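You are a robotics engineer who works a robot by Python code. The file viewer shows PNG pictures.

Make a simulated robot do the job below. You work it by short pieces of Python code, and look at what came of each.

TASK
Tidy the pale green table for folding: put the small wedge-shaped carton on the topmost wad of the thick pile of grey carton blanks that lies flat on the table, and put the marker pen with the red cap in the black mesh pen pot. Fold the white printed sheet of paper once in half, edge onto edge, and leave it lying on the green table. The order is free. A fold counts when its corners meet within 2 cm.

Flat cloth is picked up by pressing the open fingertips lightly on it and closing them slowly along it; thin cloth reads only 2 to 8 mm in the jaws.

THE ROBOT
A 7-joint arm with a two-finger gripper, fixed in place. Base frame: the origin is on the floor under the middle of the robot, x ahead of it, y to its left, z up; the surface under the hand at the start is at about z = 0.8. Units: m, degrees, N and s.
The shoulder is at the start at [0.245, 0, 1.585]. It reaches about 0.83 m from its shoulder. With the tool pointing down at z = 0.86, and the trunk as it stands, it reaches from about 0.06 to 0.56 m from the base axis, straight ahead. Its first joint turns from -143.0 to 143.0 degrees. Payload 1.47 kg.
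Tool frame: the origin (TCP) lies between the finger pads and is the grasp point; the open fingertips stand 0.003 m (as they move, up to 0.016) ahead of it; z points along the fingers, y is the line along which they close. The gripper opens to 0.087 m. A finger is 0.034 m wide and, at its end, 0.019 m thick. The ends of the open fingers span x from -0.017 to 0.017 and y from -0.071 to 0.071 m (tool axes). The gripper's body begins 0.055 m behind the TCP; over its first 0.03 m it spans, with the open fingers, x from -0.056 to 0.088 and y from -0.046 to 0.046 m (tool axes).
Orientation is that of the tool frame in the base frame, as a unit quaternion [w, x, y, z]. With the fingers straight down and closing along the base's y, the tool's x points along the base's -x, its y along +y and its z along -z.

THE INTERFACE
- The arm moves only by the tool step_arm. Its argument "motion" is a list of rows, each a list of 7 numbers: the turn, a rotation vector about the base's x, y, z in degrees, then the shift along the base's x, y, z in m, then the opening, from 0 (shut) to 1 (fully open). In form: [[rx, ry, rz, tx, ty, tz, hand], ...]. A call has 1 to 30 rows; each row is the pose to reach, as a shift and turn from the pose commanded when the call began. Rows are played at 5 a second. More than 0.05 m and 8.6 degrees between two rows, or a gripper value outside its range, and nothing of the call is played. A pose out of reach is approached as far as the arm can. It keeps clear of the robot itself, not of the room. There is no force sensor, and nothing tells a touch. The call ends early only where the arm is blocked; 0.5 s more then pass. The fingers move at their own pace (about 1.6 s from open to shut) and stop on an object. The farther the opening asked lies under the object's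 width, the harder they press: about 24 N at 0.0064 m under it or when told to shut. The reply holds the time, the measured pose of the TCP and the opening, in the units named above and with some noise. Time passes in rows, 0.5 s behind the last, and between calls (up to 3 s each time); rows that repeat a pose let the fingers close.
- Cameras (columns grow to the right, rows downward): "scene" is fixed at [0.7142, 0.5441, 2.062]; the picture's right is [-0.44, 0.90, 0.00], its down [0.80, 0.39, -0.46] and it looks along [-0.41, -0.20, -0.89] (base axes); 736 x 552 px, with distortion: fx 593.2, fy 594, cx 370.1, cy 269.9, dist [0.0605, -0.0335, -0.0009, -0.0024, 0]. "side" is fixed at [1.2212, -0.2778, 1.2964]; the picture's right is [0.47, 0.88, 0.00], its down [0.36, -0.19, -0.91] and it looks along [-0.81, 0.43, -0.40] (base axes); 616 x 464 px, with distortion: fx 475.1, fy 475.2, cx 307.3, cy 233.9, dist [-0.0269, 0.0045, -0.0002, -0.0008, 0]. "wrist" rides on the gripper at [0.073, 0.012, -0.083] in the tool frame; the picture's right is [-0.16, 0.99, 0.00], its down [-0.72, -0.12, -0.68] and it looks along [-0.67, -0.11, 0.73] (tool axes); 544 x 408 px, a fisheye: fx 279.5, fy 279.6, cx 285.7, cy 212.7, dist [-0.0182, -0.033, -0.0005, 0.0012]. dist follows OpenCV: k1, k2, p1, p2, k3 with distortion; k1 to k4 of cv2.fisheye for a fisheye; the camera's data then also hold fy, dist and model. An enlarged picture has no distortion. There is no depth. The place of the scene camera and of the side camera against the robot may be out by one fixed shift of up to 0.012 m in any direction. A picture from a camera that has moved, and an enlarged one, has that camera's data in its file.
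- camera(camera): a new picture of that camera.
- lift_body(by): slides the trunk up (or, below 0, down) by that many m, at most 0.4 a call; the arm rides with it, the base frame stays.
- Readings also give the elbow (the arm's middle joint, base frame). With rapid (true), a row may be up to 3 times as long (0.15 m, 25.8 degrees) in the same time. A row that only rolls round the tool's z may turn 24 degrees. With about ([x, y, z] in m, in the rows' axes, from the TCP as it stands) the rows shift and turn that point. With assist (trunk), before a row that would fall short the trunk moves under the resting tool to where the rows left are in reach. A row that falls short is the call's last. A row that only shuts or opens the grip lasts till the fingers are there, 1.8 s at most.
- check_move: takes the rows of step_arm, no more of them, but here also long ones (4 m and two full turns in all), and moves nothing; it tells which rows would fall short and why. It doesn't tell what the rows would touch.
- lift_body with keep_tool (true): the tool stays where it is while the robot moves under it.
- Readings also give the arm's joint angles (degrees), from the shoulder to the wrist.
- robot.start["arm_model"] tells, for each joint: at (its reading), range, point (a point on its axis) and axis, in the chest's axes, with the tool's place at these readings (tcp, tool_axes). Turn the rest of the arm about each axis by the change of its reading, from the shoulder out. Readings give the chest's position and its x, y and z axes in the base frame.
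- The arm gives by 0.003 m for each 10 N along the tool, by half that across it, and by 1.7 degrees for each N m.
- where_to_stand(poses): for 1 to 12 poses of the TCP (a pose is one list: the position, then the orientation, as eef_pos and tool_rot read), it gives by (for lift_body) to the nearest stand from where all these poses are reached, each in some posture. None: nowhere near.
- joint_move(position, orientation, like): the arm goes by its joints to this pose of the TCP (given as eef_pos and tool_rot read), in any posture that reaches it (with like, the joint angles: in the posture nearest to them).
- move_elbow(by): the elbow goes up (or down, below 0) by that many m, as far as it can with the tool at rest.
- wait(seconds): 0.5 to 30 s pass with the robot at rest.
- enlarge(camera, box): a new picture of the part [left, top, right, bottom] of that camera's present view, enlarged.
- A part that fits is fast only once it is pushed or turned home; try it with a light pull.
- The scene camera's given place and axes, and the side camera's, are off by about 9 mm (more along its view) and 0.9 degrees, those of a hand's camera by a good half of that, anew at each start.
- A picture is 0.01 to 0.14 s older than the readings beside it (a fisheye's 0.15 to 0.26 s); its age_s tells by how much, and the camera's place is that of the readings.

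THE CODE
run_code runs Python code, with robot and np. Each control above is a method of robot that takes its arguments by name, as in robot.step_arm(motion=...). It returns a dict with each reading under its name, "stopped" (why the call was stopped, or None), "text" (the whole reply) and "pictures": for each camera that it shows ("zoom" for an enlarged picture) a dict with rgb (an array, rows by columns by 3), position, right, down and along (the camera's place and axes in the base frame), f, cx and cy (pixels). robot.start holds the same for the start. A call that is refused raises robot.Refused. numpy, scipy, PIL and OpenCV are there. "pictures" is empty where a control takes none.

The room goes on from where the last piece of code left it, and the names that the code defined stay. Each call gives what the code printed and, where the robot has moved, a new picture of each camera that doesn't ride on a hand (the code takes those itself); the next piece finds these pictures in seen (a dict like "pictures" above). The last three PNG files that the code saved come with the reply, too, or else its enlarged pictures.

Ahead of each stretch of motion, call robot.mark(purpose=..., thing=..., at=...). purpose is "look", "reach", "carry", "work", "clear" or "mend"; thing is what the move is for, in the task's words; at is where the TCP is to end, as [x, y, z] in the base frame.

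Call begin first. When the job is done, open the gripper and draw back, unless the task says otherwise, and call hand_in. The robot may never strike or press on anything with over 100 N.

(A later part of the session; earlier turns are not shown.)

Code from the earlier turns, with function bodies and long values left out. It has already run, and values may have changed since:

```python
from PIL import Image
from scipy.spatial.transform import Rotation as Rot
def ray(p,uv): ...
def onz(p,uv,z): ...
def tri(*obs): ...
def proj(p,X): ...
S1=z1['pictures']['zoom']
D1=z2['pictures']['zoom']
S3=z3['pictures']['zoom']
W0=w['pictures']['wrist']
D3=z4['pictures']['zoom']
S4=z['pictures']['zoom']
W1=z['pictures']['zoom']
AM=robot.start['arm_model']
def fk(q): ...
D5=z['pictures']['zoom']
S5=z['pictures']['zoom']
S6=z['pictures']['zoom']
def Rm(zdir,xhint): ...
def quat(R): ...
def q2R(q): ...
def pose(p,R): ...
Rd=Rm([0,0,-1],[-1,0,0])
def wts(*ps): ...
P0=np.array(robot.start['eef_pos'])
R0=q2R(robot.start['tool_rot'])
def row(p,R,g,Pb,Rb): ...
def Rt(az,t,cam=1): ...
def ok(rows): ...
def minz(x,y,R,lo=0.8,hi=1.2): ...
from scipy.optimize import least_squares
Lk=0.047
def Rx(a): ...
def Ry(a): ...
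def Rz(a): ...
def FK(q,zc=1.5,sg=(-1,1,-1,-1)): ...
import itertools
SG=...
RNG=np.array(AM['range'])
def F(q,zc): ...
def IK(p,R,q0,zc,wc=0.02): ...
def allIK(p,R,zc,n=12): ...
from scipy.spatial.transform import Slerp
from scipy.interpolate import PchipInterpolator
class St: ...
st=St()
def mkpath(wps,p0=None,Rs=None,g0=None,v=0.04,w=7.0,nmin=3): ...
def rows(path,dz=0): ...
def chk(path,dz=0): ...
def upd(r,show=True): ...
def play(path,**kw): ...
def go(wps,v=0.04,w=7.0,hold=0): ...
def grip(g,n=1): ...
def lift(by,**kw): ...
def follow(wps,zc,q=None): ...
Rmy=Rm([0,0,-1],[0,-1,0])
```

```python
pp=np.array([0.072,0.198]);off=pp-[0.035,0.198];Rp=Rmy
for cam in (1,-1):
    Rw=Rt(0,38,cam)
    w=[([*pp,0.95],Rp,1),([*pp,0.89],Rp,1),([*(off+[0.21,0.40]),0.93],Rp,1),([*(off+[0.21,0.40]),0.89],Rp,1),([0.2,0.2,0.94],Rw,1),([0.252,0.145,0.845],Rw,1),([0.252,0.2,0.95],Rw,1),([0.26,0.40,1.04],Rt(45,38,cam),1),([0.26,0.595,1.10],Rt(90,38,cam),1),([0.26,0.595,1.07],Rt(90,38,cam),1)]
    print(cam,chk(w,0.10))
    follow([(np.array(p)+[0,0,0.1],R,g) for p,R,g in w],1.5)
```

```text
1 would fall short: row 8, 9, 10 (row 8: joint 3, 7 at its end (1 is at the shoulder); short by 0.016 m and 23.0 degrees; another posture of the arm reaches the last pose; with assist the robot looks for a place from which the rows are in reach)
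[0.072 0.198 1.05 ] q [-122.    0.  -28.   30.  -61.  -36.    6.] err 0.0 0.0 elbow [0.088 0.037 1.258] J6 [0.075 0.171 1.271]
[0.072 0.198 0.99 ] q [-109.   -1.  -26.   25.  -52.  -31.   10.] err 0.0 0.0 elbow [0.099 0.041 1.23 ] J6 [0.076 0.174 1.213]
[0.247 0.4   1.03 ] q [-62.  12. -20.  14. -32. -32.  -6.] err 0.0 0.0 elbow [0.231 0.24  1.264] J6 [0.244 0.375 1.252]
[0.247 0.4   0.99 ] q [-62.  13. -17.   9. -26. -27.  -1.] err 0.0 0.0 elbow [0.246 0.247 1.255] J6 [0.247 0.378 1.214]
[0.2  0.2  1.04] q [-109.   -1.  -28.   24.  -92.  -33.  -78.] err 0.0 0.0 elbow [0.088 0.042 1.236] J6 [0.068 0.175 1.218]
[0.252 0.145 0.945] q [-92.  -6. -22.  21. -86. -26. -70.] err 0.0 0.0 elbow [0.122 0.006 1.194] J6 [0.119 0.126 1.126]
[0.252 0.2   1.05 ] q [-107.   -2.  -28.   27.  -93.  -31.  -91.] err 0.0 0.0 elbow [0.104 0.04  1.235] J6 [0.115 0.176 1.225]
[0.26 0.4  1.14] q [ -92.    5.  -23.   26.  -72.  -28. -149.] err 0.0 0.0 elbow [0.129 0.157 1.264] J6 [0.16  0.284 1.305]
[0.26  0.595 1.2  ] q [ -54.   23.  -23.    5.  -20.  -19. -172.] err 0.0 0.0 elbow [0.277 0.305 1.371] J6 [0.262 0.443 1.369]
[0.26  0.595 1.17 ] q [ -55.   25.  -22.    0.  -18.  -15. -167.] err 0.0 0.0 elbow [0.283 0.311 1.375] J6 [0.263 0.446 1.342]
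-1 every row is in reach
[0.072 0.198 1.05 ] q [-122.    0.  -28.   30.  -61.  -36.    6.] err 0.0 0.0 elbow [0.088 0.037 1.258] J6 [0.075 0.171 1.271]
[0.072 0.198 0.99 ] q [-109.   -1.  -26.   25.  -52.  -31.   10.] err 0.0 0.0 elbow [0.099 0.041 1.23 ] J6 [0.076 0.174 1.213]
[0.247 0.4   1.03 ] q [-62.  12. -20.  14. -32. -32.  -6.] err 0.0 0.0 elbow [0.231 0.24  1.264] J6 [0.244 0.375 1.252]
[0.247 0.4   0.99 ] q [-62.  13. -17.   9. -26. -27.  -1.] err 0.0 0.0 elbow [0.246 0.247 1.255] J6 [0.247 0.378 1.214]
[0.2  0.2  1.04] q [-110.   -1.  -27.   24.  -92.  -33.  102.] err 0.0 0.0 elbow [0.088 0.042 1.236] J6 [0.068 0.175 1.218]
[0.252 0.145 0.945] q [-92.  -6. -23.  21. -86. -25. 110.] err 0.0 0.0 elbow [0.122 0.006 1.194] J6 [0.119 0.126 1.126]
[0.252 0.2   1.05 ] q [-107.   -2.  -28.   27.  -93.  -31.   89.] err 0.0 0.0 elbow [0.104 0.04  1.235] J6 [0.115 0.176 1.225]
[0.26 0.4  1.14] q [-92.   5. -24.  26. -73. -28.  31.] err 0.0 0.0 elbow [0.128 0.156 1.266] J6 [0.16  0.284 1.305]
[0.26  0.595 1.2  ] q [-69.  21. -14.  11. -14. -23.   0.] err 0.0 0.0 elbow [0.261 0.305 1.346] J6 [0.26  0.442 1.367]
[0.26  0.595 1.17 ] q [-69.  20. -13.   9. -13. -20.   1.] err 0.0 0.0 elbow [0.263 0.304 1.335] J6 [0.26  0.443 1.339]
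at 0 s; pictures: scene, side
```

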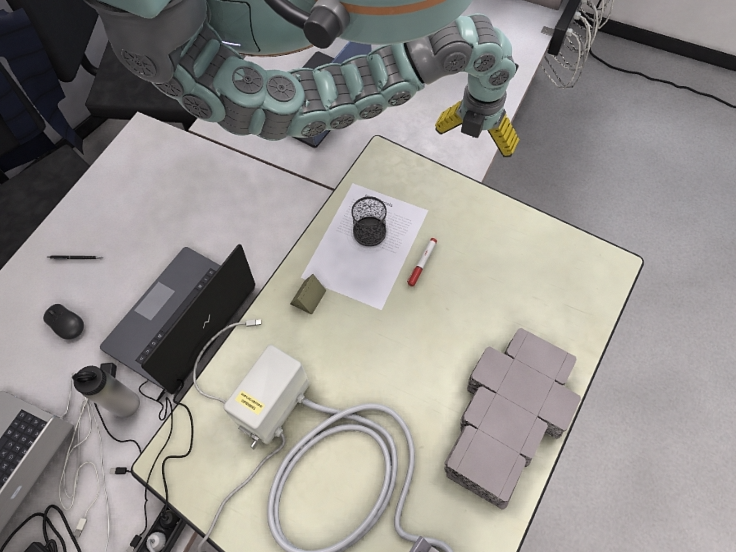

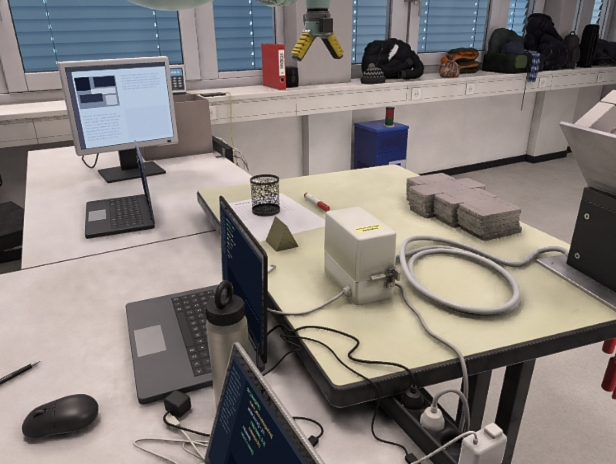

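```python
PIC={}
def wr(name,box=None,save=True):
    p=robot.camera(camera='wrist')['pictures']['wrist'];p['tcp']=(st.m.copy(),st.mR.copy());PIC[name]=p
    if save: Image.fromarray(p['rgb']).resize((1088,816),Image.LANCZOS).save(name+'.png')
    return p
def zm(name,cam,box,save=True):
    p=robot.enlarge(camera=cam,box=box)['pictures']['zoom'];p['tcp']=(st.m.copy(),st.mR.copy());p['cam']=cam;PIC[name]=p
    if save: Image.fromarray(p['rgb']).save(name+'.png')
    return p
W0['tcp']=(P0,R0);W1['tcp']=(P0,R0);PIC['w0']=W0
w=[([0.03,0.245,0.95],Rd,0.45),([0.035,0.236,0.89],Rd,1),([0.035,0.236,0.93],Rd,1),([0.22,0.425,0.925],Rd,1),([0.22,0.425,0.89],Rd,1)]
t=chk(w,0.10);print(t)
robot.mark(purpose='reach',thing='black mesh pen pot',at=[0.035,0.236,0.89])
lift(-0.10)
wr('w1')
r=go([([0.025,0.26,0.99],Rd,0.55),([0.033,0.238,0.95],Rd,0.45)])
wr('w2')
zm('d8','side',[200,110,360,250]);
```

```text
every row is in reach
t 2.4 pos [-0.0113, 0.3902, 1.1046] err mm [-1.5 -1.5  0.1] deg [0. 0. 0.] grip 0.087 q [-96.  23. -20.  11. -16. -39. 127.] zc 1.4007 elbow [0.0839, 0.2616, 1.2904] stopped None
t 3.9 pos [0.0085, 0.3119, 1.0453] err mm [-24.5  73.9  95.3] deg [-0.1  0.5 -0.1] grip 0.0477 q [-93.  11. -35.  19. -61. -39. 109.] zc 1.3951 elbow [0.0632, 0.158, 1.2314] stopped stopped in row 6: the arm was blocked (arm near the robot's body); the commanded pose is now the measured one
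time_s: 3.9
eef_pos: [0.0085, 0.3119, 1.0453]
tool_rot: [-0.004, 0.001, 1.0, -0.001]
grip_width: 0.0477
joint angles: [-93.4, 10.8, -34.8, 18.8, -61.4, -38.8, 109.3]
elbow: [0.0632, 0.158, 1.2314]
joints allow a turn about the tool's z of: [60.0, -280.0]
trunk travel left (down, up): [-0.77, 0.47]
chest position: [0.0015, 0.0003, 1.3951]
chest axes: [[1.0, 0.0, -0.0001], [0.0, 1.0, -0.0006], [0.0001, 0.0006, 1.0]]
stopped in row 6: the arm was blocked (arm near the robot's body); the commanded pose is now the measured one
at 4 s; pictures: scene, side, w1.png, w2.png, d8.png
```

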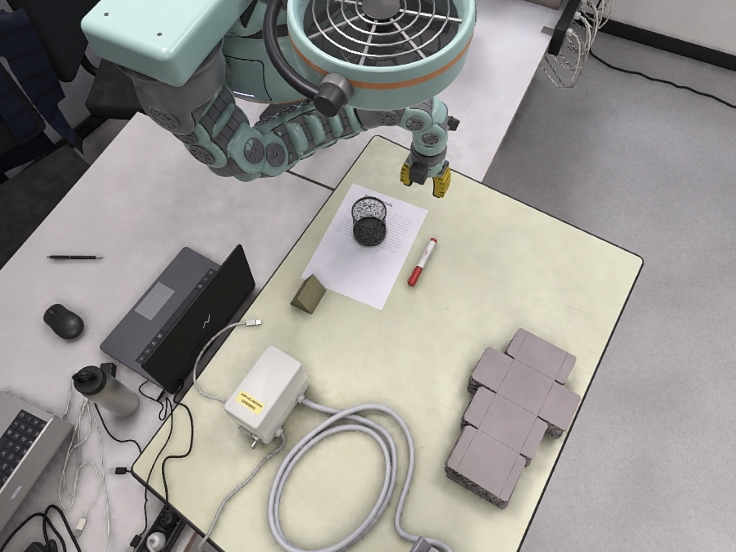

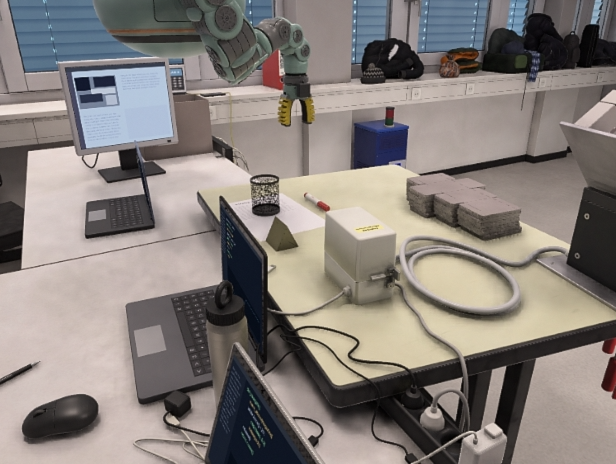

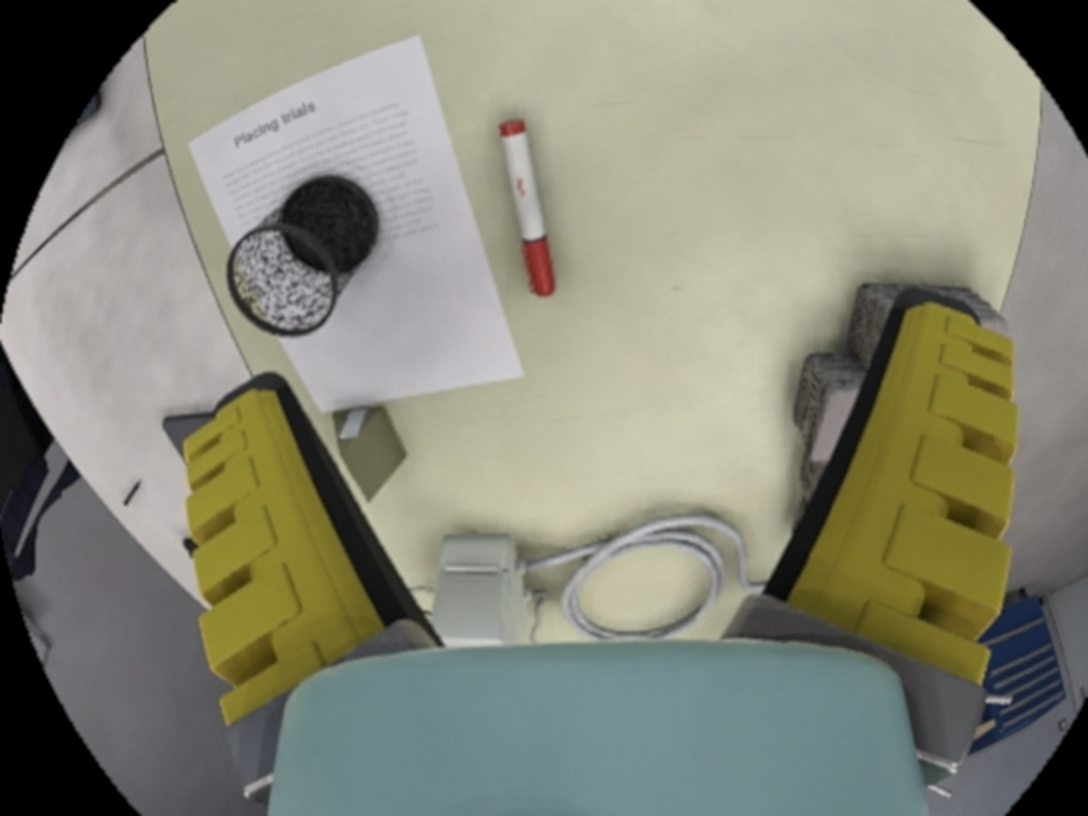

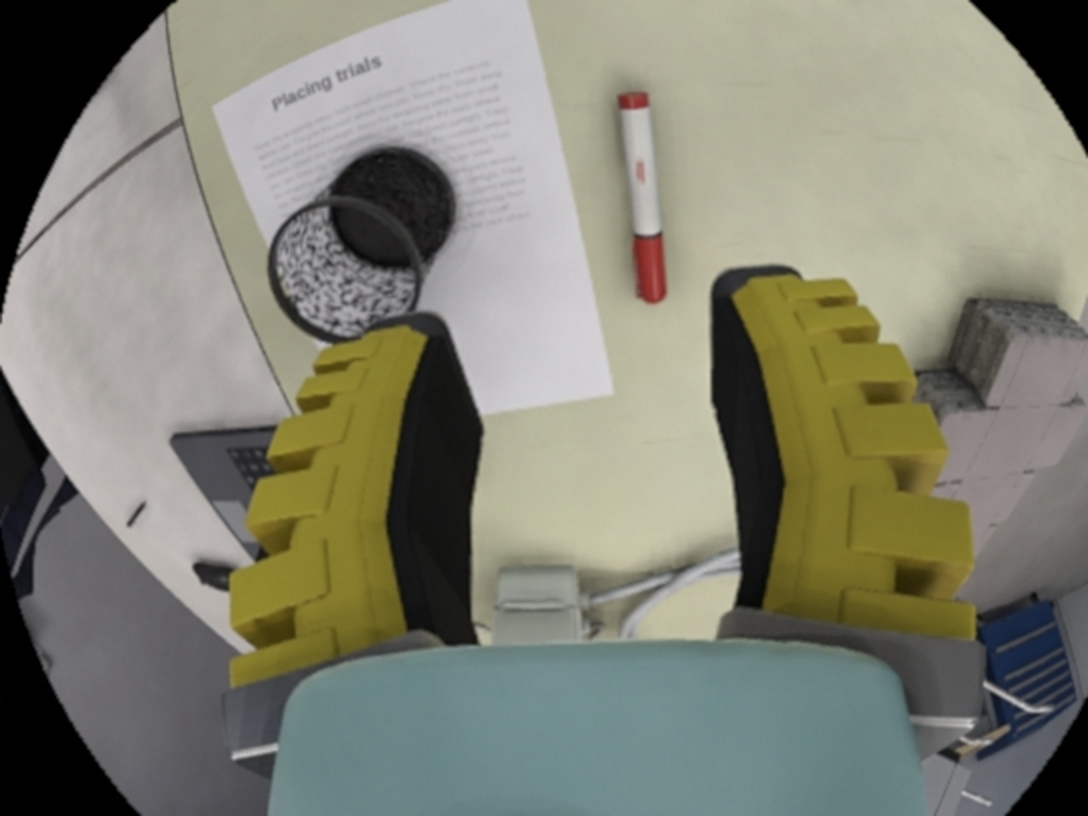

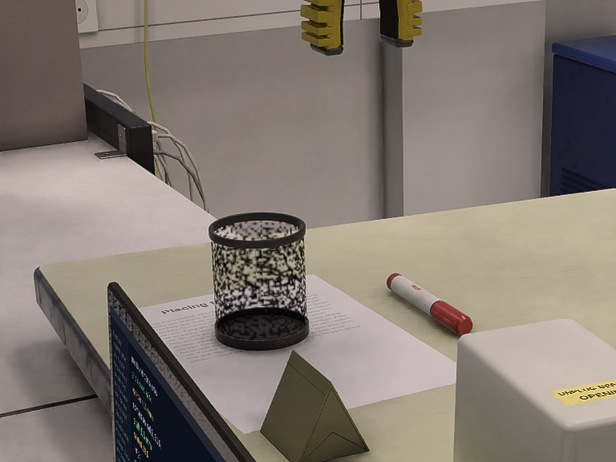

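```python
def resync():
    st.p=st.m.copy();st.R=st.mR.copy()
resync()
z=zm('d9','side',[80,0,330,130])
for uv in [(95,3),(100,20),(112,38),(135,51),(160,56),(190,54)]:
    o,d=ray(seen['side'],uv);s=-(o[:2]@d[:2])/(d[:2]@d[:2]);x=o+s*d;print(uv,x,'r',np.hypot(*x[:2]).round(3),'dz',(x[2]-st.zc).round(3))
print(F(st.q,st.zc)[2])
a=zm('w2z','wrist',[90,0,330,215]);print(a['rgb'].shape,a['f'],a['cx'],a['cy'])
```

```text
(95, 3) [-0.016 -0.15   1.343] r 0.151 dz -0.052
(100, 20) [-0.016 -0.145  1.308] r 0.146 dz -0.087
(112, 38) [-0.015 -0.125  1.271] r 0.126 dz -0.124
(135, 51) [-0.013 -0.079  1.242] r 0.08 dz -0.154
(160, 56) [-0.005 -0.024  1.229] r 0.025 dz -0.166
(190, 54) [0.012 0.044 1.232] r 0.046 dz -0.163
[[0.245 0.    1.395]
 [0.244 0.009 1.349]
 [0.243 0.026 1.305]
 [0.242 0.051 1.266]
 [0.214 0.07  1.233]
 [0.169 0.076 1.219]
 [0.127 0.095 1.214]
 [0.09  0.124 1.219]
 [0.063 0.16  1.232]
 [0.05  0.2   1.253]
 [0.036 0.24  1.274]
 [0.021 0.283 1.263]
 [0.011 0.311 1.227]
 [0.01  0.311 1.167]
 [0.01  0.31  1.044]]
(544, 544, 3) 343.4 472.2 526.7
at 4 s; pictures: d9.png, w2z.png
```

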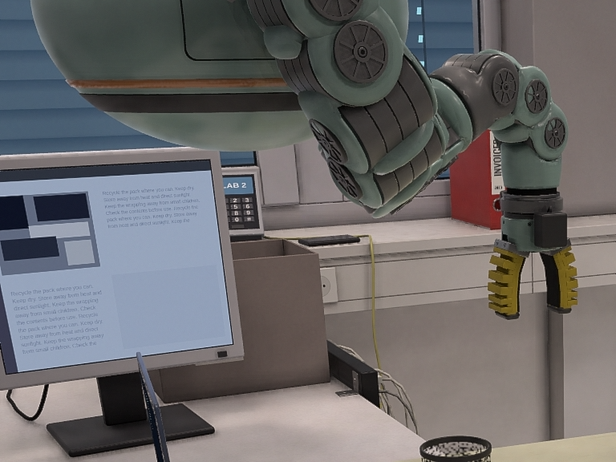

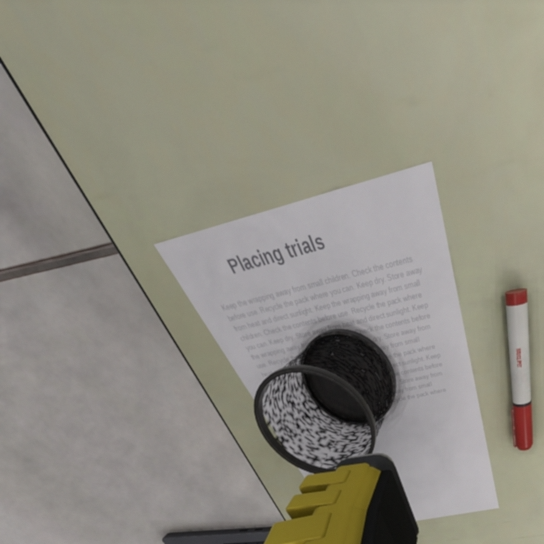

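```python
def h(u,v): return ((u+0.5)/2-0.5,(v+0.5)/2-0.5)
for n,p,c in (('S1',S1,'scene'),('S3',S3,'scene'),('S4',S4,'scene'),('S5',S5,'scene'),('S6',S6,'scene'),('D1',D1,'side'),('D3',D3,'side'),('D5',D5,'side'),('W1',W1,'wrist')): p['cam']=c;PIC[n]=p
def camof(p): return p.get('cam') or ('wrist' if p.get('model')=='fisheye' else ('scene' if p['position'][2]>2 else 'side'))
CAL={'wrist':np.zeros(6),'scene':np.zeros(6),'side':np.zeros(6)}
def cal(p,C=None):
    c=(CAL if C is None else C)[camof(p)];A=np.stack([p['right'],p['down'],p['along']],1)
    U,_,V=np.linalg.svd(A);A=U@V
    B=A@Rot.from_rotvec(c[3:]).as_matrix();o=dict(p);o['position']=np.array(p['position'])+A@c[:3];o['right'],o['down'],o['along']=B.T
    return o
OBS=[('A','w0',h(246,110)),('B','w0',h(450,30)),('C','w0',h(530,316)),('D','w0',h(349,351)),
('A','w1',h(188,143)),('B','w1',h(419,36)),('C','w1',h(523,376)),('D','w1',h(321,412)),
('A','w2',h(213,105)),('C','w2',h(613,394)),('A','w2z',(154,243)),('B','w2z',(432,161)),('C','w2z',(498,508)),
('A','S1',(325,62)),('B','S1',(585,156)),('C','S1',(425,498)),('D','S1',(147,387)),('B','D1',(313,166)),('D','D1',(232,351)),
('wtb','S1',(188,374)),('wtb','D1',(290,255)),('wtf','S1',(133,460)),('wtf','D1',(337,294)),('wfm','S1',(110,477)),('wfm','D1',(295,389)),('wfp','S1',(184,514)),('wfp','D1',(380,372)),('wfp','w1',h(406,455)),('wfp','w0',h(426,393)),('wtf','w1',h(370,500)),('wtf','w0',h(391,427)),
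('p1','S3',(215,420)),('p1','D3',(402,266)),('p2','S3',(325,489)),('p2','D3',(521,245)),('p3','S3',(368,127)),('p3','D3',(142,141)),('p3','w2',h(1025,407)),('p4','S3',(320,219)),('p4','D3',(219,177)),('p4','w0',h(830,390))]
# hand points (tool frame) seen by the fixed cameras
HOBS=[('tip','D5',1,(437,375),P0,R0),('tip','D5',-1,(202,388),P0,R0),('tip','S5',1,(513,499),P0,R0),('tip','S5',-1,(138,359),P0,R0)]
def BA(show=True):
    names=sorted({o[0] for o in OBS});X0=[tri(*[(cal(PIC[o[1]]),o[2]) for o in OBS if o[0]==n])[0] for n in names]
    hn=sorted({o[0] for o in HOBS})
    x0=np.r_[CAL['wrist'],CAL['scene'],CAL['side'],0.8,np.ravel(X0),np.tile([-0.016,0.055,0.002],len(hn))]
    def un(x): return {'wrist':x[:6],'scene':x[6:12],'side':x[12:18]},x[18],dict(zip(names,x[19:19+3*len(names)].reshape(-1,3))),dict(zip(hn,x[19+3*len(names):].reshape(-1,3)))
    def f(x):
        C,zt,X,H=un(x);r=[];cp={}
        for n,pn,uv in OBS:
            if pn not in cp: cp[pn]=cal(PIC[pn],C)
            p=cp[pn];r+=list((proj(p,X[n])[0]-uv)/(p['f']*(0.003 if camof(p)=='wrist' else 0.001)))
        for n,pn,s,uv,P,R in HOBS:
            p=cal(PIC[pn],C);r+=list((proj(p,P+R@(H[n]*[1,s,1]))[0]-uv)/(p['f']*0.0015))
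        for n in hn: r+=list((H[n]-[-0.016,0.055,0.002])/[0.0015,0.01,0.0015])
        r+=list(C['wrist']/([0.003]*3+[0.006]*3))+list(C['scene']/([0.009]*3+[0.01]*3))+list(C['side']/([0.009]*3+[0.01]*3))
        for n in X:
            if n in ('A','B','C','D','wfm','wfp') or n.startswith('t_'): r.append((X[n][2]-zt)/0.0007)
        for a,b,L in (('A','B',.21),('C','D',.21),('A','D',.297),('B','C',.297)): r.append((np.linalg.norm(X[a]-X[b])-L)/0.001)
        return np.array(r)
    s=least_squares(f,x0,loss='soft_l1');C,zt,X,H=un(s.x);CAL.update(C)
    if show:
        for k in C: print(k,(C[k][:3]*1000).round(1),np.degrees(C[k][3:]).round(2))
        print('table',zt,H);print({k:v.round(4).tolist() for k,v in X.items()})
        print([(o[0],o[1],e.round(1).tolist()) for o,e in zip(OBS,s.fun[:2*len(OBS)].reshape(-1,2)) if np.abs(e).max()>2])
    return zt,X
ZT,XX=BA()
def fitcirc(obs,x0):
    def f(x):
        r=[]
        for pn,uvs in obs:
            p=cal(PIC[pn])
            for uv in uvs: r.append(np.linalg.norm(onz(p,uv,x[2])[:2]-x[:2])-x[3])
        return np.array(r)*1000
    s=least_squares(f,x0);return s.x,s.fun.round(1)
print(fitcirc([('w2z',[(254,405),(300,365),(377,428),(280,456),(350,386)]),('S1',[(321,160),(442,158),(381,107),(383,210)]),('D1',[(192,110),(305,107)]),('w1',[h(227,272),h(340,290),h(275,223),h(292,337)])],[0.035,0.2,0.9,0.04]))
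def clr(pts,zc):
    d=pts-[0,0,zc-0.05];th=np.linspace(-np.pi/2,np.pi/2,90);E=np.stack([0.165*np.cos(th),0.115*np.sin(th)],1)
    rz=np.stack([np.hypot(d[:,0],d[:,1]),d[:,2]],1)[3:]
    return np.linalg.norm(rz[:,None]-E[None],axis=2).min()
def dls(q,p,R,zc):
    q=np.array(q,float)
    for it in range(30):
        a,b,_=F(q,zc);e=np.r_[p-a,0.3*Rot.from_matrix(R@b.T).as_rotvec()]
        if np.linalg.norm(e)<2e-4: break
        J=np.zeros((6,7))
        for j in range(7):
            dq=q.copy();dq[j]+=0.01;a2,b2,_=F(dq,zc);J[:,j]=np.r_[a2-a,0.3*Rot.from_matrix(b2@b.T).as_rotvec()]/0.01
        Wd=np.ones(7)
        for k in range(3):
            Jw=J*Wd;d=Wd*(Jw.T@np.linalg.solve(Jw@Jw.T+1e-8*np.eye(6),e))
            bad=((q>=RNG[:,1]-0.3)&(d>0))|((q<=RNG[:,0]+0.3)&(d<0))
            if not bad.any():break
            Wd[bad]=0
        q=np.clip(q+d*min(1,5/max(np.abs(d).max(),1e-9)),RNG[:,0]+0.2,RNG[:,1]-0.2)
    return q,np.linalg.norm(e)
def emu(path,zc=None,q=None,every=3):
    q=st.q if q is None else q;zc=st.zc if zc is None else zc;mc=9
    for i,(p,R,g) in enumerate(path):
        q,e=dls(q,np.array(p),R,zc);pts=F(q,zc)[2];c=clr(pts,zc);mc=min(mc,c)
        if every and (i%every==every-1 or i==len(path)-1): print(i,np.array(p),q.round(0),'e',round(e,3),'clr',round(c,3),'elbow',pts[8])
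    return q,mc
print('now',clr(F(st.q,st.zc)[2],st.zc))
emu(mkpath([([-0.0098,0.3917,1.1045],Rd,1),([0.025,0.26,0.99],Rd,1)],p0=[-0.0098,0.3917,1.1046]),q=AM['at'],zc=1.4,every=1)
print()
emu(mkpath([([0.018,0.30,0.975],Rd,0.45),([0.033,0.24,0.935],Rd,0.45),([0.033,0.238,0.89],Rd,0.45)]),every=1);
```

```text
wrist [4.8 1.8 6.4] [-0.37 -0.73 -0.11]
scene [-4.7 -1.5  1.1] [ 0.48 -0.57  0.03]
side [-11.3   2.7  -1.2] [-0.15 -0.42  0.64]
table 0.8023219445984905 {'tip': array([-0.015,  0.059,  0.002])}
{'A': [-0.079, 0.0884, 0.8025], 'B': [-0.0849, 0.2989, 0.8023], 'C': [0.2116, 0.3098, 0.8023], 'D': [0.2184, 0.1004, 0.8023], 'p1': [0.4748, 0.5958, 0.8641], 'p2': [0.4849, 0.6849, 0.864], 'p3': [0.2128, 0.6213, 0.8646], 'p4': [0.3011, 0.6118, 0.8656], 'wfm': [0.2896, 0.1124, 0.8024], 'wfp': [0.292, 0.1698, 0.8022], 'wtb': [0.2225, 0.142, 0.8619], 'wtf': [0.2915, 0.1414, 0.8601]}
[('B', 'w1', [-3.7, -0.3]), ('C', 'w2', [2.9, 0.8]), ('A', 'w2z', [2.1, -0.1]), ('C', 'w2z', [2.5, -0.1]), ('p3', 'w2', [-12.2, 0.2])]
(array([0.037, 0.195, 0.898, 0.042]), array([ 1.2,  0.5, -0.7,  2.2, -0.5, -0.5, -2. ,  0.7, -2.2, -0.1, -0.6, -3.2,  4.2,  1.1, -0. ]))
now 0.05802644269892982
0 [-0.01   0.392  1.105] [-94.  23. -21.  11. -16. -39. 128.] e 0.0 clr 0.097 elbow [0.089 0.266 1.291]
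1 [-0.01   0.392  1.105] [-94.  23. -21.  11. -16. -39. 128.] e 0.0 clr 0.097 elbow [0.089 0.266 1.292]
2 [-0.01   0.392  1.105] [-94.  23. -21.  11. -16. -39. 128.] e 0.0 clr 0.097 elbow [0.089 0.266 1.292]
3 [-0.01   0.392  1.105] [-94.  23. -21.  11. -16. -39. 128.] e 0.0 clr 0.097 elbow [0.088 0.266 1.292]
4 [-0.01   0.392  1.105] [-94.  23. -21.  11. -16. -39. 128.] e 0.0 clr 0.097 elbow [0.088 0.266 1.292]
5 [-0.009  0.39   1.103] [-94.  23. -22.  11. -17. -39. 128.] e 0.0 clr 0.097 elbow [0.088 0.264 1.291]
6 [-0.006  0.379  1.093] [-89.  21. -26.  11. -23. -39. 127.] e 0.0 clr 0.098 elbow [0.09  0.252 1.281]
7 [-0.001  0.358  1.075] [-84.  18. -32.  12. -37. -39. 124.] e 0.0 clr 0.09 elbow [0.088 0.225 1.264]
8 [0.007 0.33  1.051] [-85.  12. -36.  15. -55. -38. 116.] e 0.0 clr 0.07 elbow [0.076 0.185 1.244]
9 [0.015 0.296 1.022] [-94.   8. -36.  19. -66. -37. 107.] e 0.0 clr 0.058 elbow [0.063 0.142 1.223]
10 [0.023 0.269 0.998] [-99.   6. -36.  22. -71. -35. 103.] e 0.0 clr 0.056 elbow [0.059 0.111 1.209]
11 [0.025 0.26  0.99 ] [-101.    5.  -36.   22.  -71.  -35.  102.] e 0.0 clr 0.056 elbow [0.059 0.102 1.204]

0 [0.009 0.312 1.034] [-93.  11. -34.  18. -60. -38. 110.] e 0.0 clr 0.063 elbow [0.065 0.161 1.226]
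1 [0.013 0.308 1.004] [-92.   9. -33.  18. -59. -36. 110.] e 0.0 clr 0.073 elbow [0.07  0.156 1.208]
2 [0.019 0.298 0.972] [-91.   7. -32.  18. -59. -34. 110.] e 0.0 clr 0.081 elbow [0.073 0.146 1.189]
3 [0.028 0.262 0.953] [-98.   4. -33.  21. -65. -33. 104.] e 0.0 clr 0.075 elbow [0.068 0.105 1.178]
4 [0.033 0.239 0.93 ] [-99.   2. -33.  21. -66. -31. 103.] e 0.0 clr 0.078 elbow [0.07  0.084 1.167]
5 [0.033 0.238 0.901] [-95.   1. -31.  19. -63. -29. 106.] e 0.0 clr 0.089 elbow [0.077 0.087 1.151]
6 [0.033 0.238 0.89 ] [-93.   1. -31.  18. -61. -29. 107.] e 0.0 clr 0.092 elbow [0.08  0.089 1.145]
at 4 s; pictures: none, as the robot has not moved
```

```python
def play(path,**kw):
    for i in range(0,len(path),30):
        seg=path[i:i+30];r=robot.step_arm(motion=rows(seg),**kw)
        st.p=np.array(seg[-1][0],float);st.R=seg[-1][1];st.g=seg[-1][2];upd(r)
        if r['stopped'] or 'short' in r['text']:
            print(r['text'])
            if 'now the measured' in r['text']: resync()
            return r
    return r
def go(wps,v=0.04,w=7.0,hold=0,mc=0.062):
    path=mkpath(wps,v=v,w=w);path+= [path[-1]]*hold;t=chk(path);c=emu(path,every=0)[1]
    if 'every row' not in t or c<mc: print('NOT MOVED',t,c);return None
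    return play(path)
robot.mark(purpose='reach',thing='black mesh pen pot',at=[0.037,0.235,0.89])
r=go([([0.02,0.298,0.97],Rd,0.55),([0.037,0.236,0.93],Rd,0.55)],v=0.035,mc=0.058)
wr('w3');zm('d10','side',[200,110,360,250]);
```

```text
t 5.8 pos [0.0379, 0.2361, 0.9301] err mm [0.9 0.1 0.1] deg [-0.1  0.1  0. ] grip 0.0491 q [-106.    2.  -30.   23.  -60.  -33.  103.] zc 1.3959 elbow [0.076, 0.0795, 1.1548] stopped None
at 6 s; pictures: scene, side, w3.png, d10.png
```

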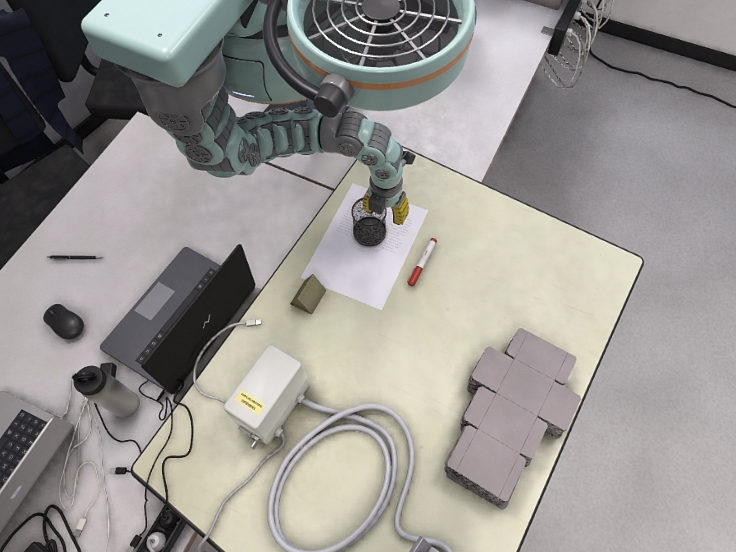

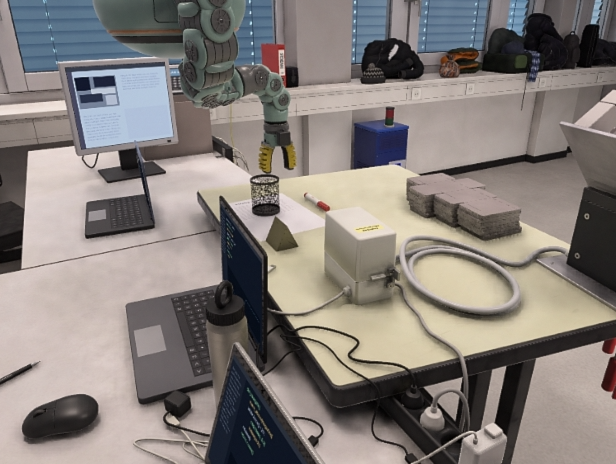

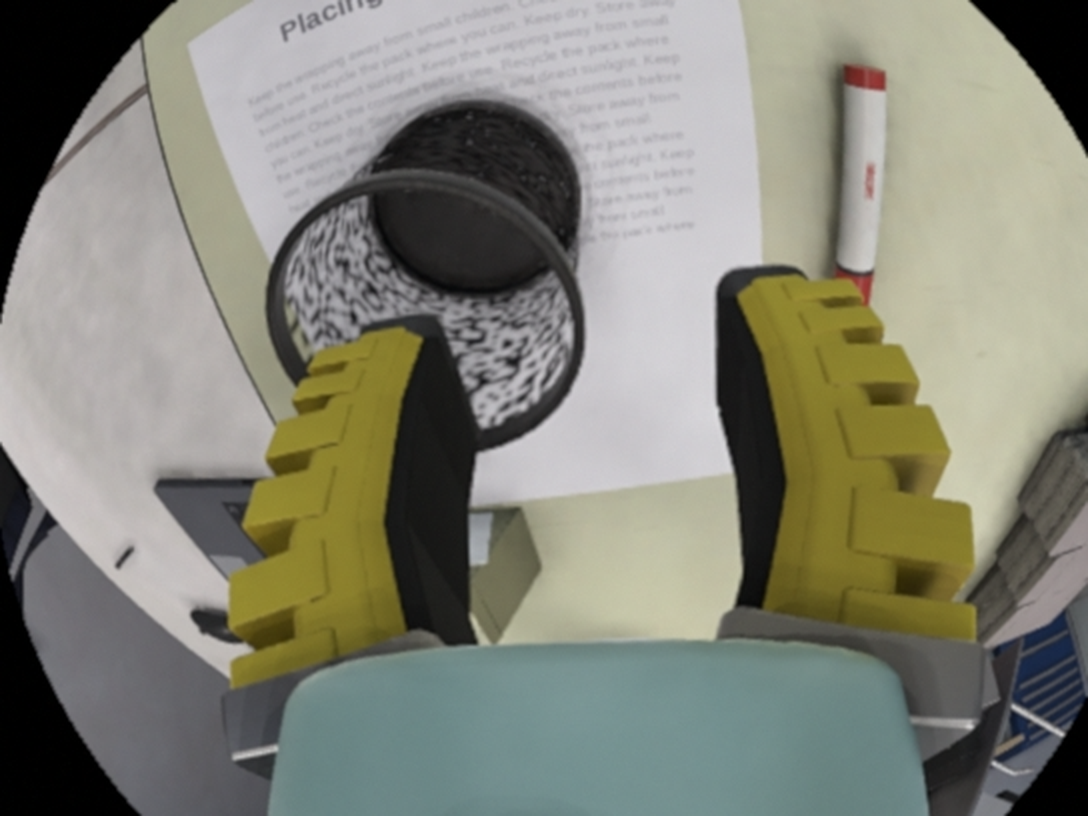

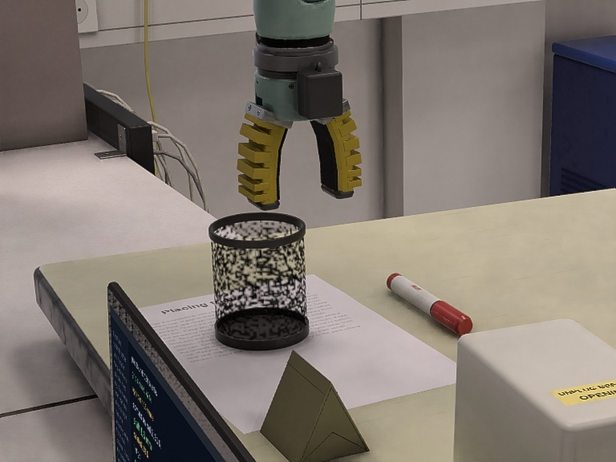

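```python
OBS=[o for o in OBS if not(o[0]=='p3' and o[1]=='w2')]
OBS+=[('A','w3',h(187,44)),('wfp','w3',h(541,567))]
HOBS+=[('tip2','d10',1,(339,198),st.m,st.mR),('tip2','d10',-1,(279,205),st.m,st.mR)]
HOBS=[o for o in HOBS if o[0]!='tip2']
ZT,XX=BA()
rim3=[h(265,300),h(410,169),h(585,330),h(480,450),h(540,422),h(560,245),h(300,215),h(500,192),h(285,372)]
print(fitcirc([('w3',rim3),('w2z',[(254,405),(300,365),(377,428),(280,456),(350,386)]),('S1',[(321,160),(442,158),(381,107),(383,210)])],[0.035,0.2,0.9,0.04]))
print([onz(cal(PIC['w3']),uv,0.898) for uv in rim3])
# fingertips in the tool frame from the wrist picture, on the plane x=+0.016
p=cal(PIC['w3'])
def intool(p,uv,x=0.016):
    o,d=ray(p,uv);P,R=p['tcp'];o=R.T@(o-P);d=R.T@d;return o+d*(x-o[0])/d[0]
print(intool(p,h(437,316)),intool(p,h(722,273)), intool(p,h(477,428),-0.016),intool(p,h(717,400),-0.016))
print(proj(cal(PIC['d10']),[st.m+[0.016,0.025,-0.014],st.m+[0.016,-0.025,-0.014]]))
```

```text
wrist [2.2 2.3 4.7] [-0.2  -0.32 -0.04]
scene [-6.3  0.1  3.3] [ 0.55 -0.44 -0.08]
side [-7.4  2.2  0.6] [-0.14 -0.56  0.55]
table 0.802194435475434 {'tip': array([-0.015,  0.059,  0.002])}
{'A': [-0.0797, 0.0896, 0.8023], 'B': [-0.0865, 0.2995, 0.8022], 'C': [0.2103, 0.3112, 0.8022], 'D': [0.2175, 0.102, 0.8021], 'p1': [0.4736, 0.5966, 0.8649], 'p2': [0.4836, 0.6855, 0.8649], 'p3': [0.2127, 0.6209, 0.8655], 'p4': [0.2998, 0.6129, 0.8661], 'wfm': [0.2888, 0.1141, 0.8023], 'wfp': [0.2912, 0.1719, 0.8022], 'wtb': [0.2219, 0.1435, 0.8618], 'wtf': [0.2904, 0.1433, 0.8598]}
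[('B', 'w1', [-3.0, -0.6]), ('C', 'w2', [3.4, 0.5]), ('A', 'w2z', [4.3, -0.4]), ('B', 'w2z', [2.2, 0.3]), ('C', 'w2z', [3.0, -0.4]), ('wtf', 'S1', [2.0, 0.1])]
(array([0.036, 0.196, 0.901, 0.042]), array([-1.8,  1.4,  1.5, -0.1,  0.6,  2.5, -0.8,  2.4, -1.4,  1.9,  0.3, -2.4,  2.4, -1.7, -0.2, -2.8, -1.4, -0.6]))
[array([0.017, 0.159, 0.898]), array([-0.005,  0.209,  0.898]), array([0.043, 0.239, 0.898]), array([0.08 , 0.202, 0.898]), array([0.072, 0.222, 0.898]), array([0.02 , 0.237, 0.898]), array([-0.002,  0.179,  0.898]), array([0.005, 0.227, 0.898]), array([0.041, 0.153, 0.898])]
[ 0.016 -0.024  0.012] [0.016 0.033 0.014] [-0.016 -0.025  0.013] [-0.016  0.032  0.013]
[[335.625 201.595]
 [281.605 210.188]]
at 6 s; pictures: none, as the robot has not moved
```

```python
HP={'tip':([-0.016,0.055,0.002],[0.0015,0.01,0.0015]),'wo':([0.016,0.057,0.001],[0.0015,0.01,0.002]),'wh':([0.016,0.028,0.013],[0.0015,0.01,0.003]),'wh2':([-0.016,0.028,0.013],[0.0015,0.01,0.003]),'dh':([-0.016,0.028,0.013],[0.0015,0.01,0.003])}
t3=PIC['w3']['tcp']
HOBS+=[('wo','w0',-1,h(283,378),P0,R0),('wo','w0',1,h(897,295),P0,R0),('wh','w3',-1,h(437,316),*t3),('wh','w3',1,h(722,273),*t3),('wh2','w3',-1,h(477,428),*t3),('wh2','w3',1,h(717,400),*t3),('wh2','d10',1,(339,198),*t3),('wh2','d10',-1,(279,205),*t3)]
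def BA(show=True):
    names=sorted({o[0] for o in OBS});X0=[tri(*[(cal(PIC[o[1]]),o[2]) for o in OBS if o[0]==n])[0] for n in names]
    hn=sorted({o[0] for o in HOBS});wn=sorted({o[1] for o in OBS if camof(PIC[o[1]])=='wrist'})
    x0=np.r_[CAL['wrist'],CAL['scene'],CAL['side'],0.8,np.ravel(X0),np.ravel([HP[n][0] for n in hn]),np.zeros(6*len(wn))]
    i1=19+3*len(names);i2=i1+3*len(hn)
    def un(x): return {'wrist':x[:6],'scene':x[6:12],'side':x[12:18]},x[18],dict(zip(names,x[19:i1].reshape(-1,3))),dict(zip(hn,x[i1:i2].reshape(-1,3))),dict(zip(wn,x[i2:].reshape(-1,6)))
    def f(x):
        C,zt,X,H,N=un(x);r=[];cp={}
        for n,pn,uv in OBS:
            if pn not in cp: cp[pn]=cal(PIC[pn],{'wrist':C['wrist']+N[pn]} if pn in N else C)
            p=cp[pn];r+=list((proj(p,X[n])[0]-uv)/(p['f']*(0.003 if camof(p)=='wrist' else 0.001)))
        for n,pn,s,uv,P,R in HOBS:
            p=cal(PIC[pn],C);r+=list((proj(p,P+R@(H[n]*[1,s,1]))[0]-uv)/(p['f']*(0.008 if camof(p)=='wrist' else 0.0015)))
        for n in hn: r+=list((H[n]-HP[n][0])/HP[n][1])
        for n in wn: r+=list(N[n]/([0.0007]*3+[0.002]*3))
        r+=list(C['wrist']/([0.003]*3+[0.006]*3))+list(C['scene']/([0.009]*3+[0.01]*3))+list(C['side']/([0.009]*3+[0.01]*3))
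        for n in X:
            if n in ('A','B','C','D','wfm','wfp') or n.startswith('t_'): r.append((X[n][2]-zt)/0.0007)
        for a,b,L in (('A','B',.21),('C','D',.21),('A','D',.297),('B','C',.297)): r.append((np.linalg.norm(X[a]-X[b])-L)/0.001)
        return np.array(r)
    s=least_squares(f,x0,loss='soft_l1',x_scale=0.001);C,zt,X,H,N=un(s.x);CAL.update(C)
    if show:
        for k in C: print(k,(C[k][:3]*1000).round(1),np.degrees(C[k][3:]).round(2))
        print('table',zt,{k:v.round(4).tolist() for k,v in H.items()});print({k:v.round(4).tolist() for k,v in X.items()})
        print([(o[0],o[1],e.round(1).tolist()) for o,e in zip(OBS+HOBS,s.fun[:2*len(OBS+HOBS)].reshape(-1,2)) if np.abs(e).max()>2])
    return zt,X
ZT,XX=BA()
c,e=fitcirc([('w3',rim3),('w2z',[(254,405),(300,365),(377,428),(280,456),(350,386)]),('S1',[(321,160),(442,158),(381,107),(383,210)])],[0.035,0.2,0.9,0.04]);print(c.round(4),e)
```

```text
wrist [-2.4  2.7  6. ] [-0.27 -0.03  0.05]
scene [-3.4 -1.4  1.5] [ 0.47 -0.67  0.13]
side [-12.2   3.8  -2.1] [-0.14 -0.41  0.72]
table 0.8018622154301495 {'tip': [-0.0154, 0.0593, 0.002], 'wh': [0.0159, 0.0287, 0.0132], 'wh2': [-0.0154, 0.0278, 0.0119], 'wo': [0.0157, 0.0598, 0.0008]}
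{'A': [-0.0779, 0.0876, 0.802], 'B': [-0.0849, 0.2977, 0.8019], 'C': [0.2118, 0.3085, 0.8018], 'D': [0.2191, 0.0992, 0.8018], 'p1': [0.4756, 0.5946, 0.8631], 'p2': [0.4858, 0.6837, 0.8629], 'p3': [0.2148, 0.6192, 0.8641], 'p4': [0.3019, 0.611, 0.8647], 'wfm': [0.2901, 0.1111, 0.8019], 'wfp': [0.2925, 0.1688, 0.8018], 'wtb': [0.2229, 0.1409, 0.8614], 'wtf': [0.2913, 0.1403, 0.8592]}
[]
[0.037 0.193 0.9   0.042] [-1.2  1.4  0.8 -0.1  0.3  2.  -0.4  2.  -0.8  1.7  0.2 -2.3  2.3 -1.7 -1.2 -1.4 -1.9  0.3]
at 6 s; pictures: none, as the robot has not moved
```

```python
POT0=np.array([0.037,0.193])
r=go([([0.037,0.2315,0.892],Rd,0.45)],v=0.02)
grip(0.0)
wr('w4');zm('d11','side',[220,130,330,230]);
```

```text
t 6.9 pos [0.0367, 0.2308, 0.8935] err mm [-0.3 -0.7  1.5] deg [ 0.1 -0.1  0.1] grip 0.041 q [-101.    2.  -28.   21.  -56.  -30.  107.] zc 1.3959 elbow [0.0799, 0.0764, 1.1433] stopped None
t 7.8 pos [0.0359, 0.2318, 0.8932] err mm [-1.1  0.3  1.2] deg [ 0.2 -0.1  0. ] grip 0.0002 q [-101.    2.  -28.   21.  -56.  -30.  107.] zc 1.3959 elbow [0.0799, 0.0764, 1.1433] stopped None
at 8 s; pictures: scene, side, w4.png, d11.png
```

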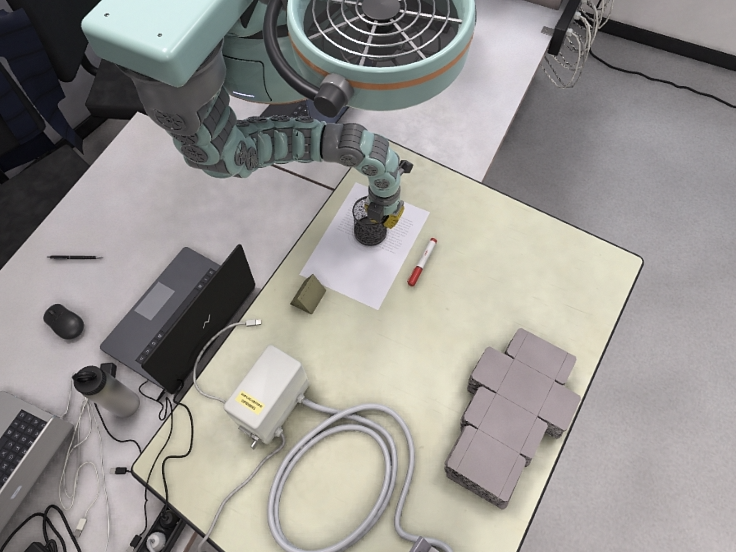

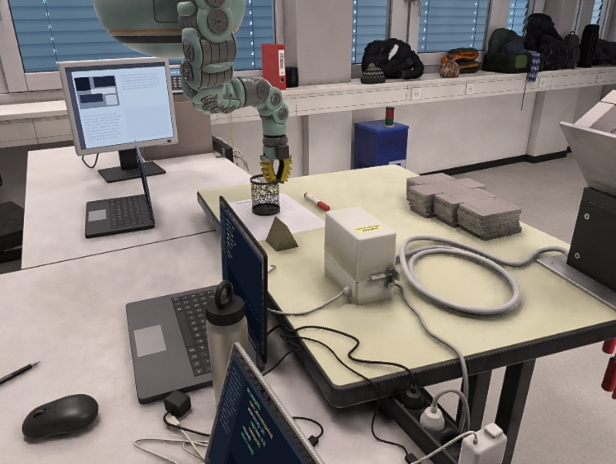

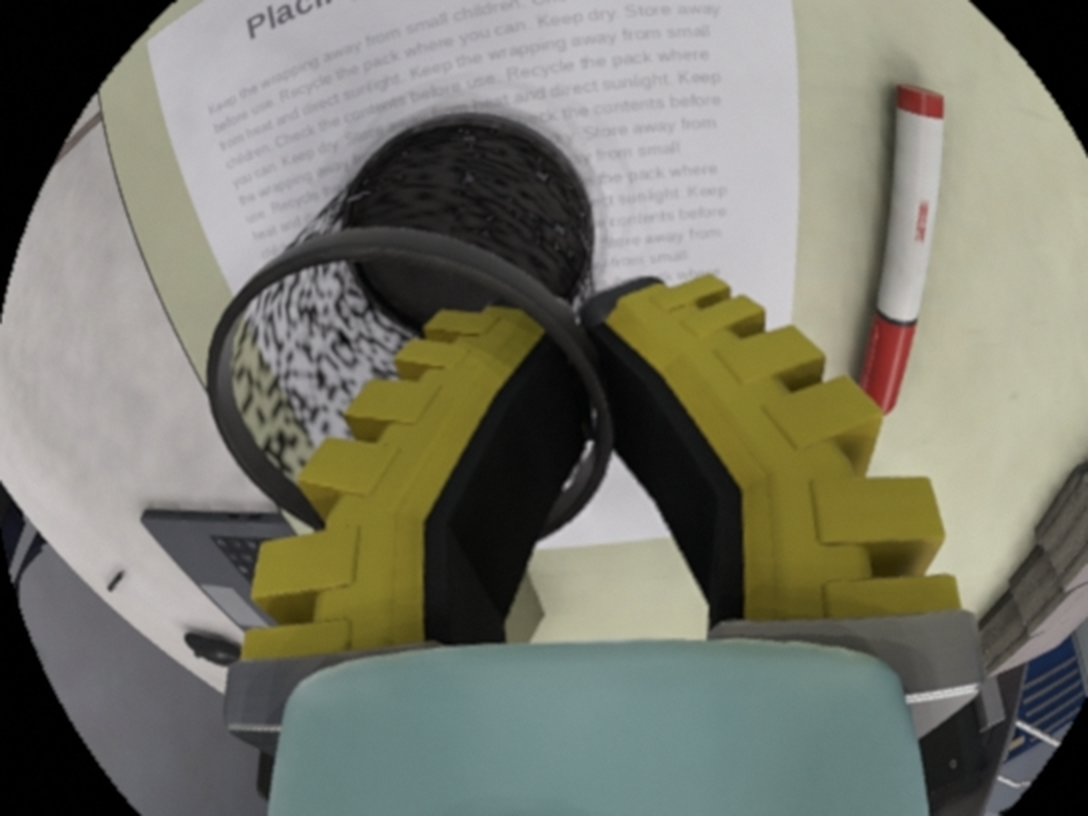

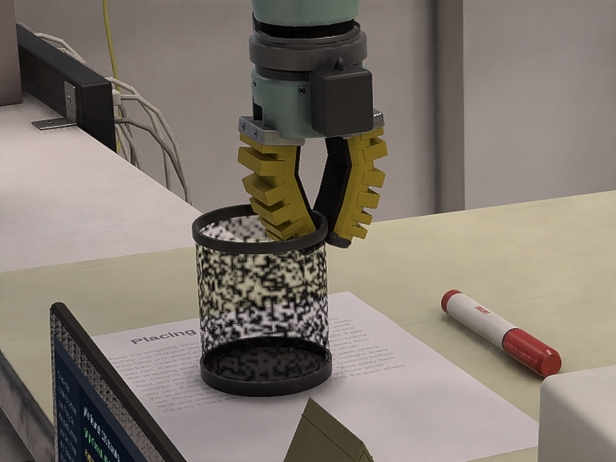

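```python
robot.mark(purpose='carry',thing='black mesh pen pot',at=[0.22,0.425,0.892])
r=go([([0.037,0.2315,0.922],Rd,0.0)],v=0.012)
wr('w5');zm('d12','side',[220,130,330,230]);
```

```text
t 9.1 pos [0.0368, 0.232, 0.9231] err mm [-0.2  0.5  1.1] deg [ 0.2 -0.1  0.1] grip 0.0002 q [-106.    2.  -30.   23.  -60.  -32.  104.] zc 1.3959 elbow [0.0792, 0.073, 1.1517] stopped None
at 9 s; pictures: scene, side, w5.png, d12.png
```

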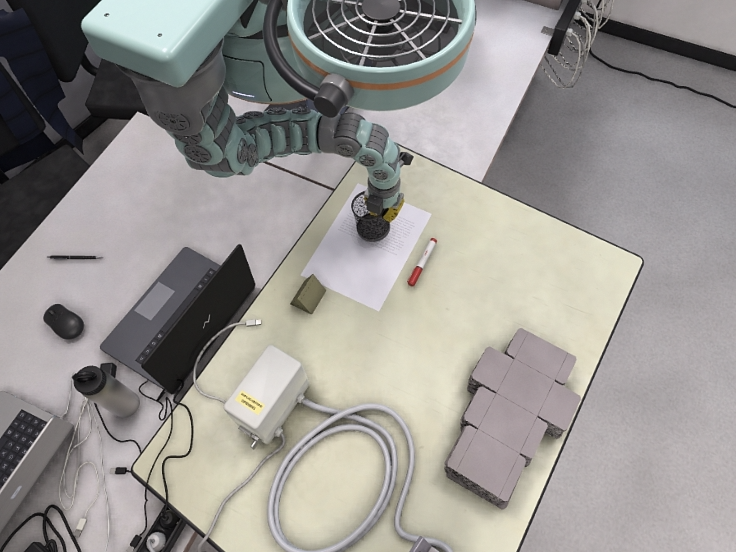

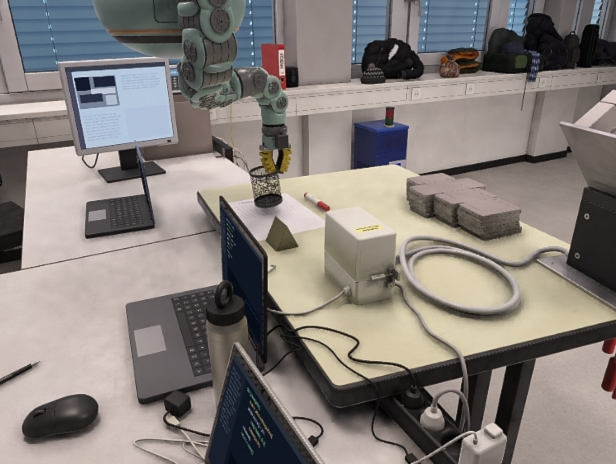

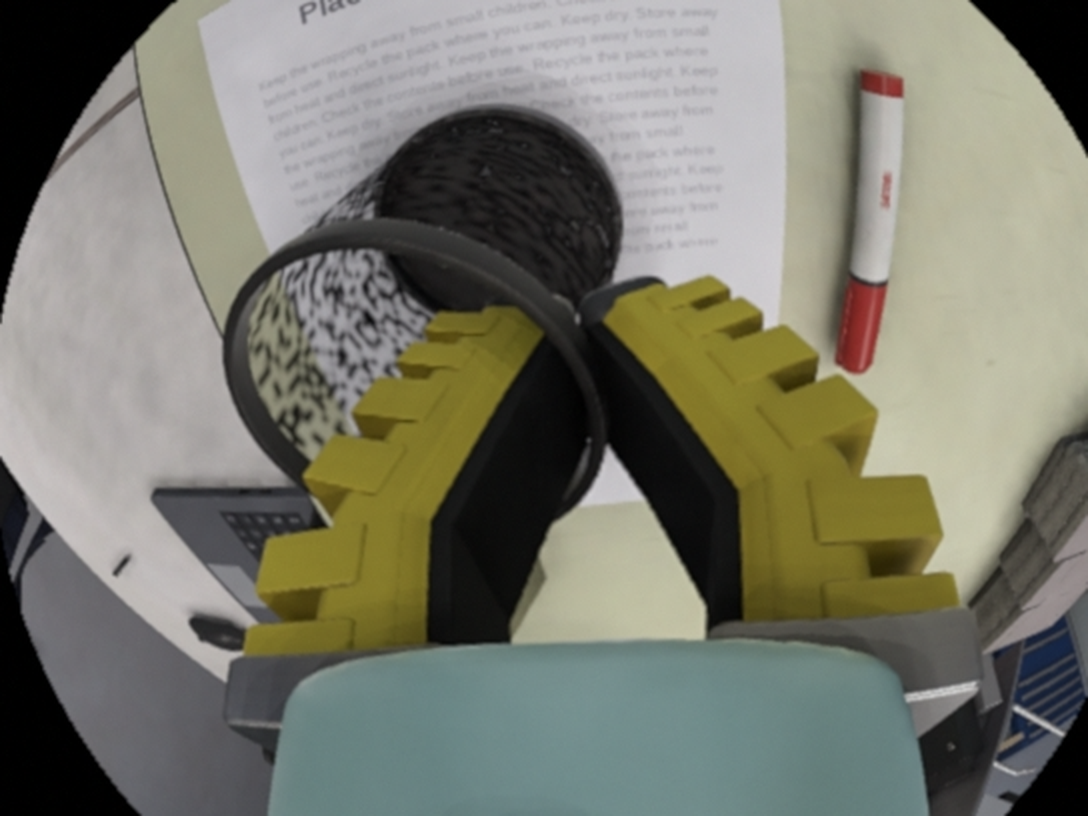

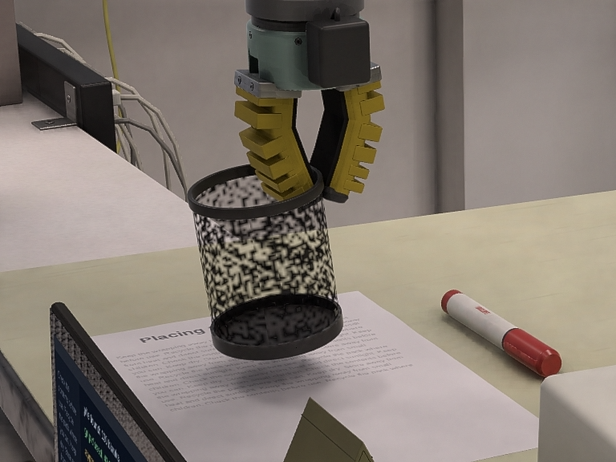

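```python
Rl=Rx(np.radians(-8))@Rd
w=[([0.075,0.27,0.945],Rd,0),([0.17,0.37,0.94],Rl,0),([0.21,0.41,0.912],Rl,0)]
pth=mkpath(w+[([0.21,0.41,0.89],Rl,0)],v=0.03);print(chk(pth));emu(pth);
```

```text
would fall short: row 12 (row 12: the arm can't take that pose from this posture; short by 0.006 m and 0.0 degrees; the last pose is in reach with the trunk moved by -0.05 m; with assist the robot looks for a place from which the rows are in reach)
2 [0.073 0.268 0.945] [-102.    3.  -28.   24.  -57.  -35.   95.] e 0.0 clr 0.097 elbow [0.088 0.107 1.158]
5 [0.132 0.33  0.943] [-83.   7. -24.  20. -45. -36.  92.] e 0.0 clr 0.107 elbow [0.136 0.186 1.159]
8 [0.193 0.393 0.932] [-66.  16. -20.   8. -24. -32.  99.] e 0.0 clr 0.128 elbow [0.219 0.269 1.185]
11 [0.21 0.41 0.89] [-95.  19.   0.   5.   1. -28.  94.] e 0.006 clr 0.097 elbow [0.222 0.286 1.175]
at 9 s; pictures: scene, side
```

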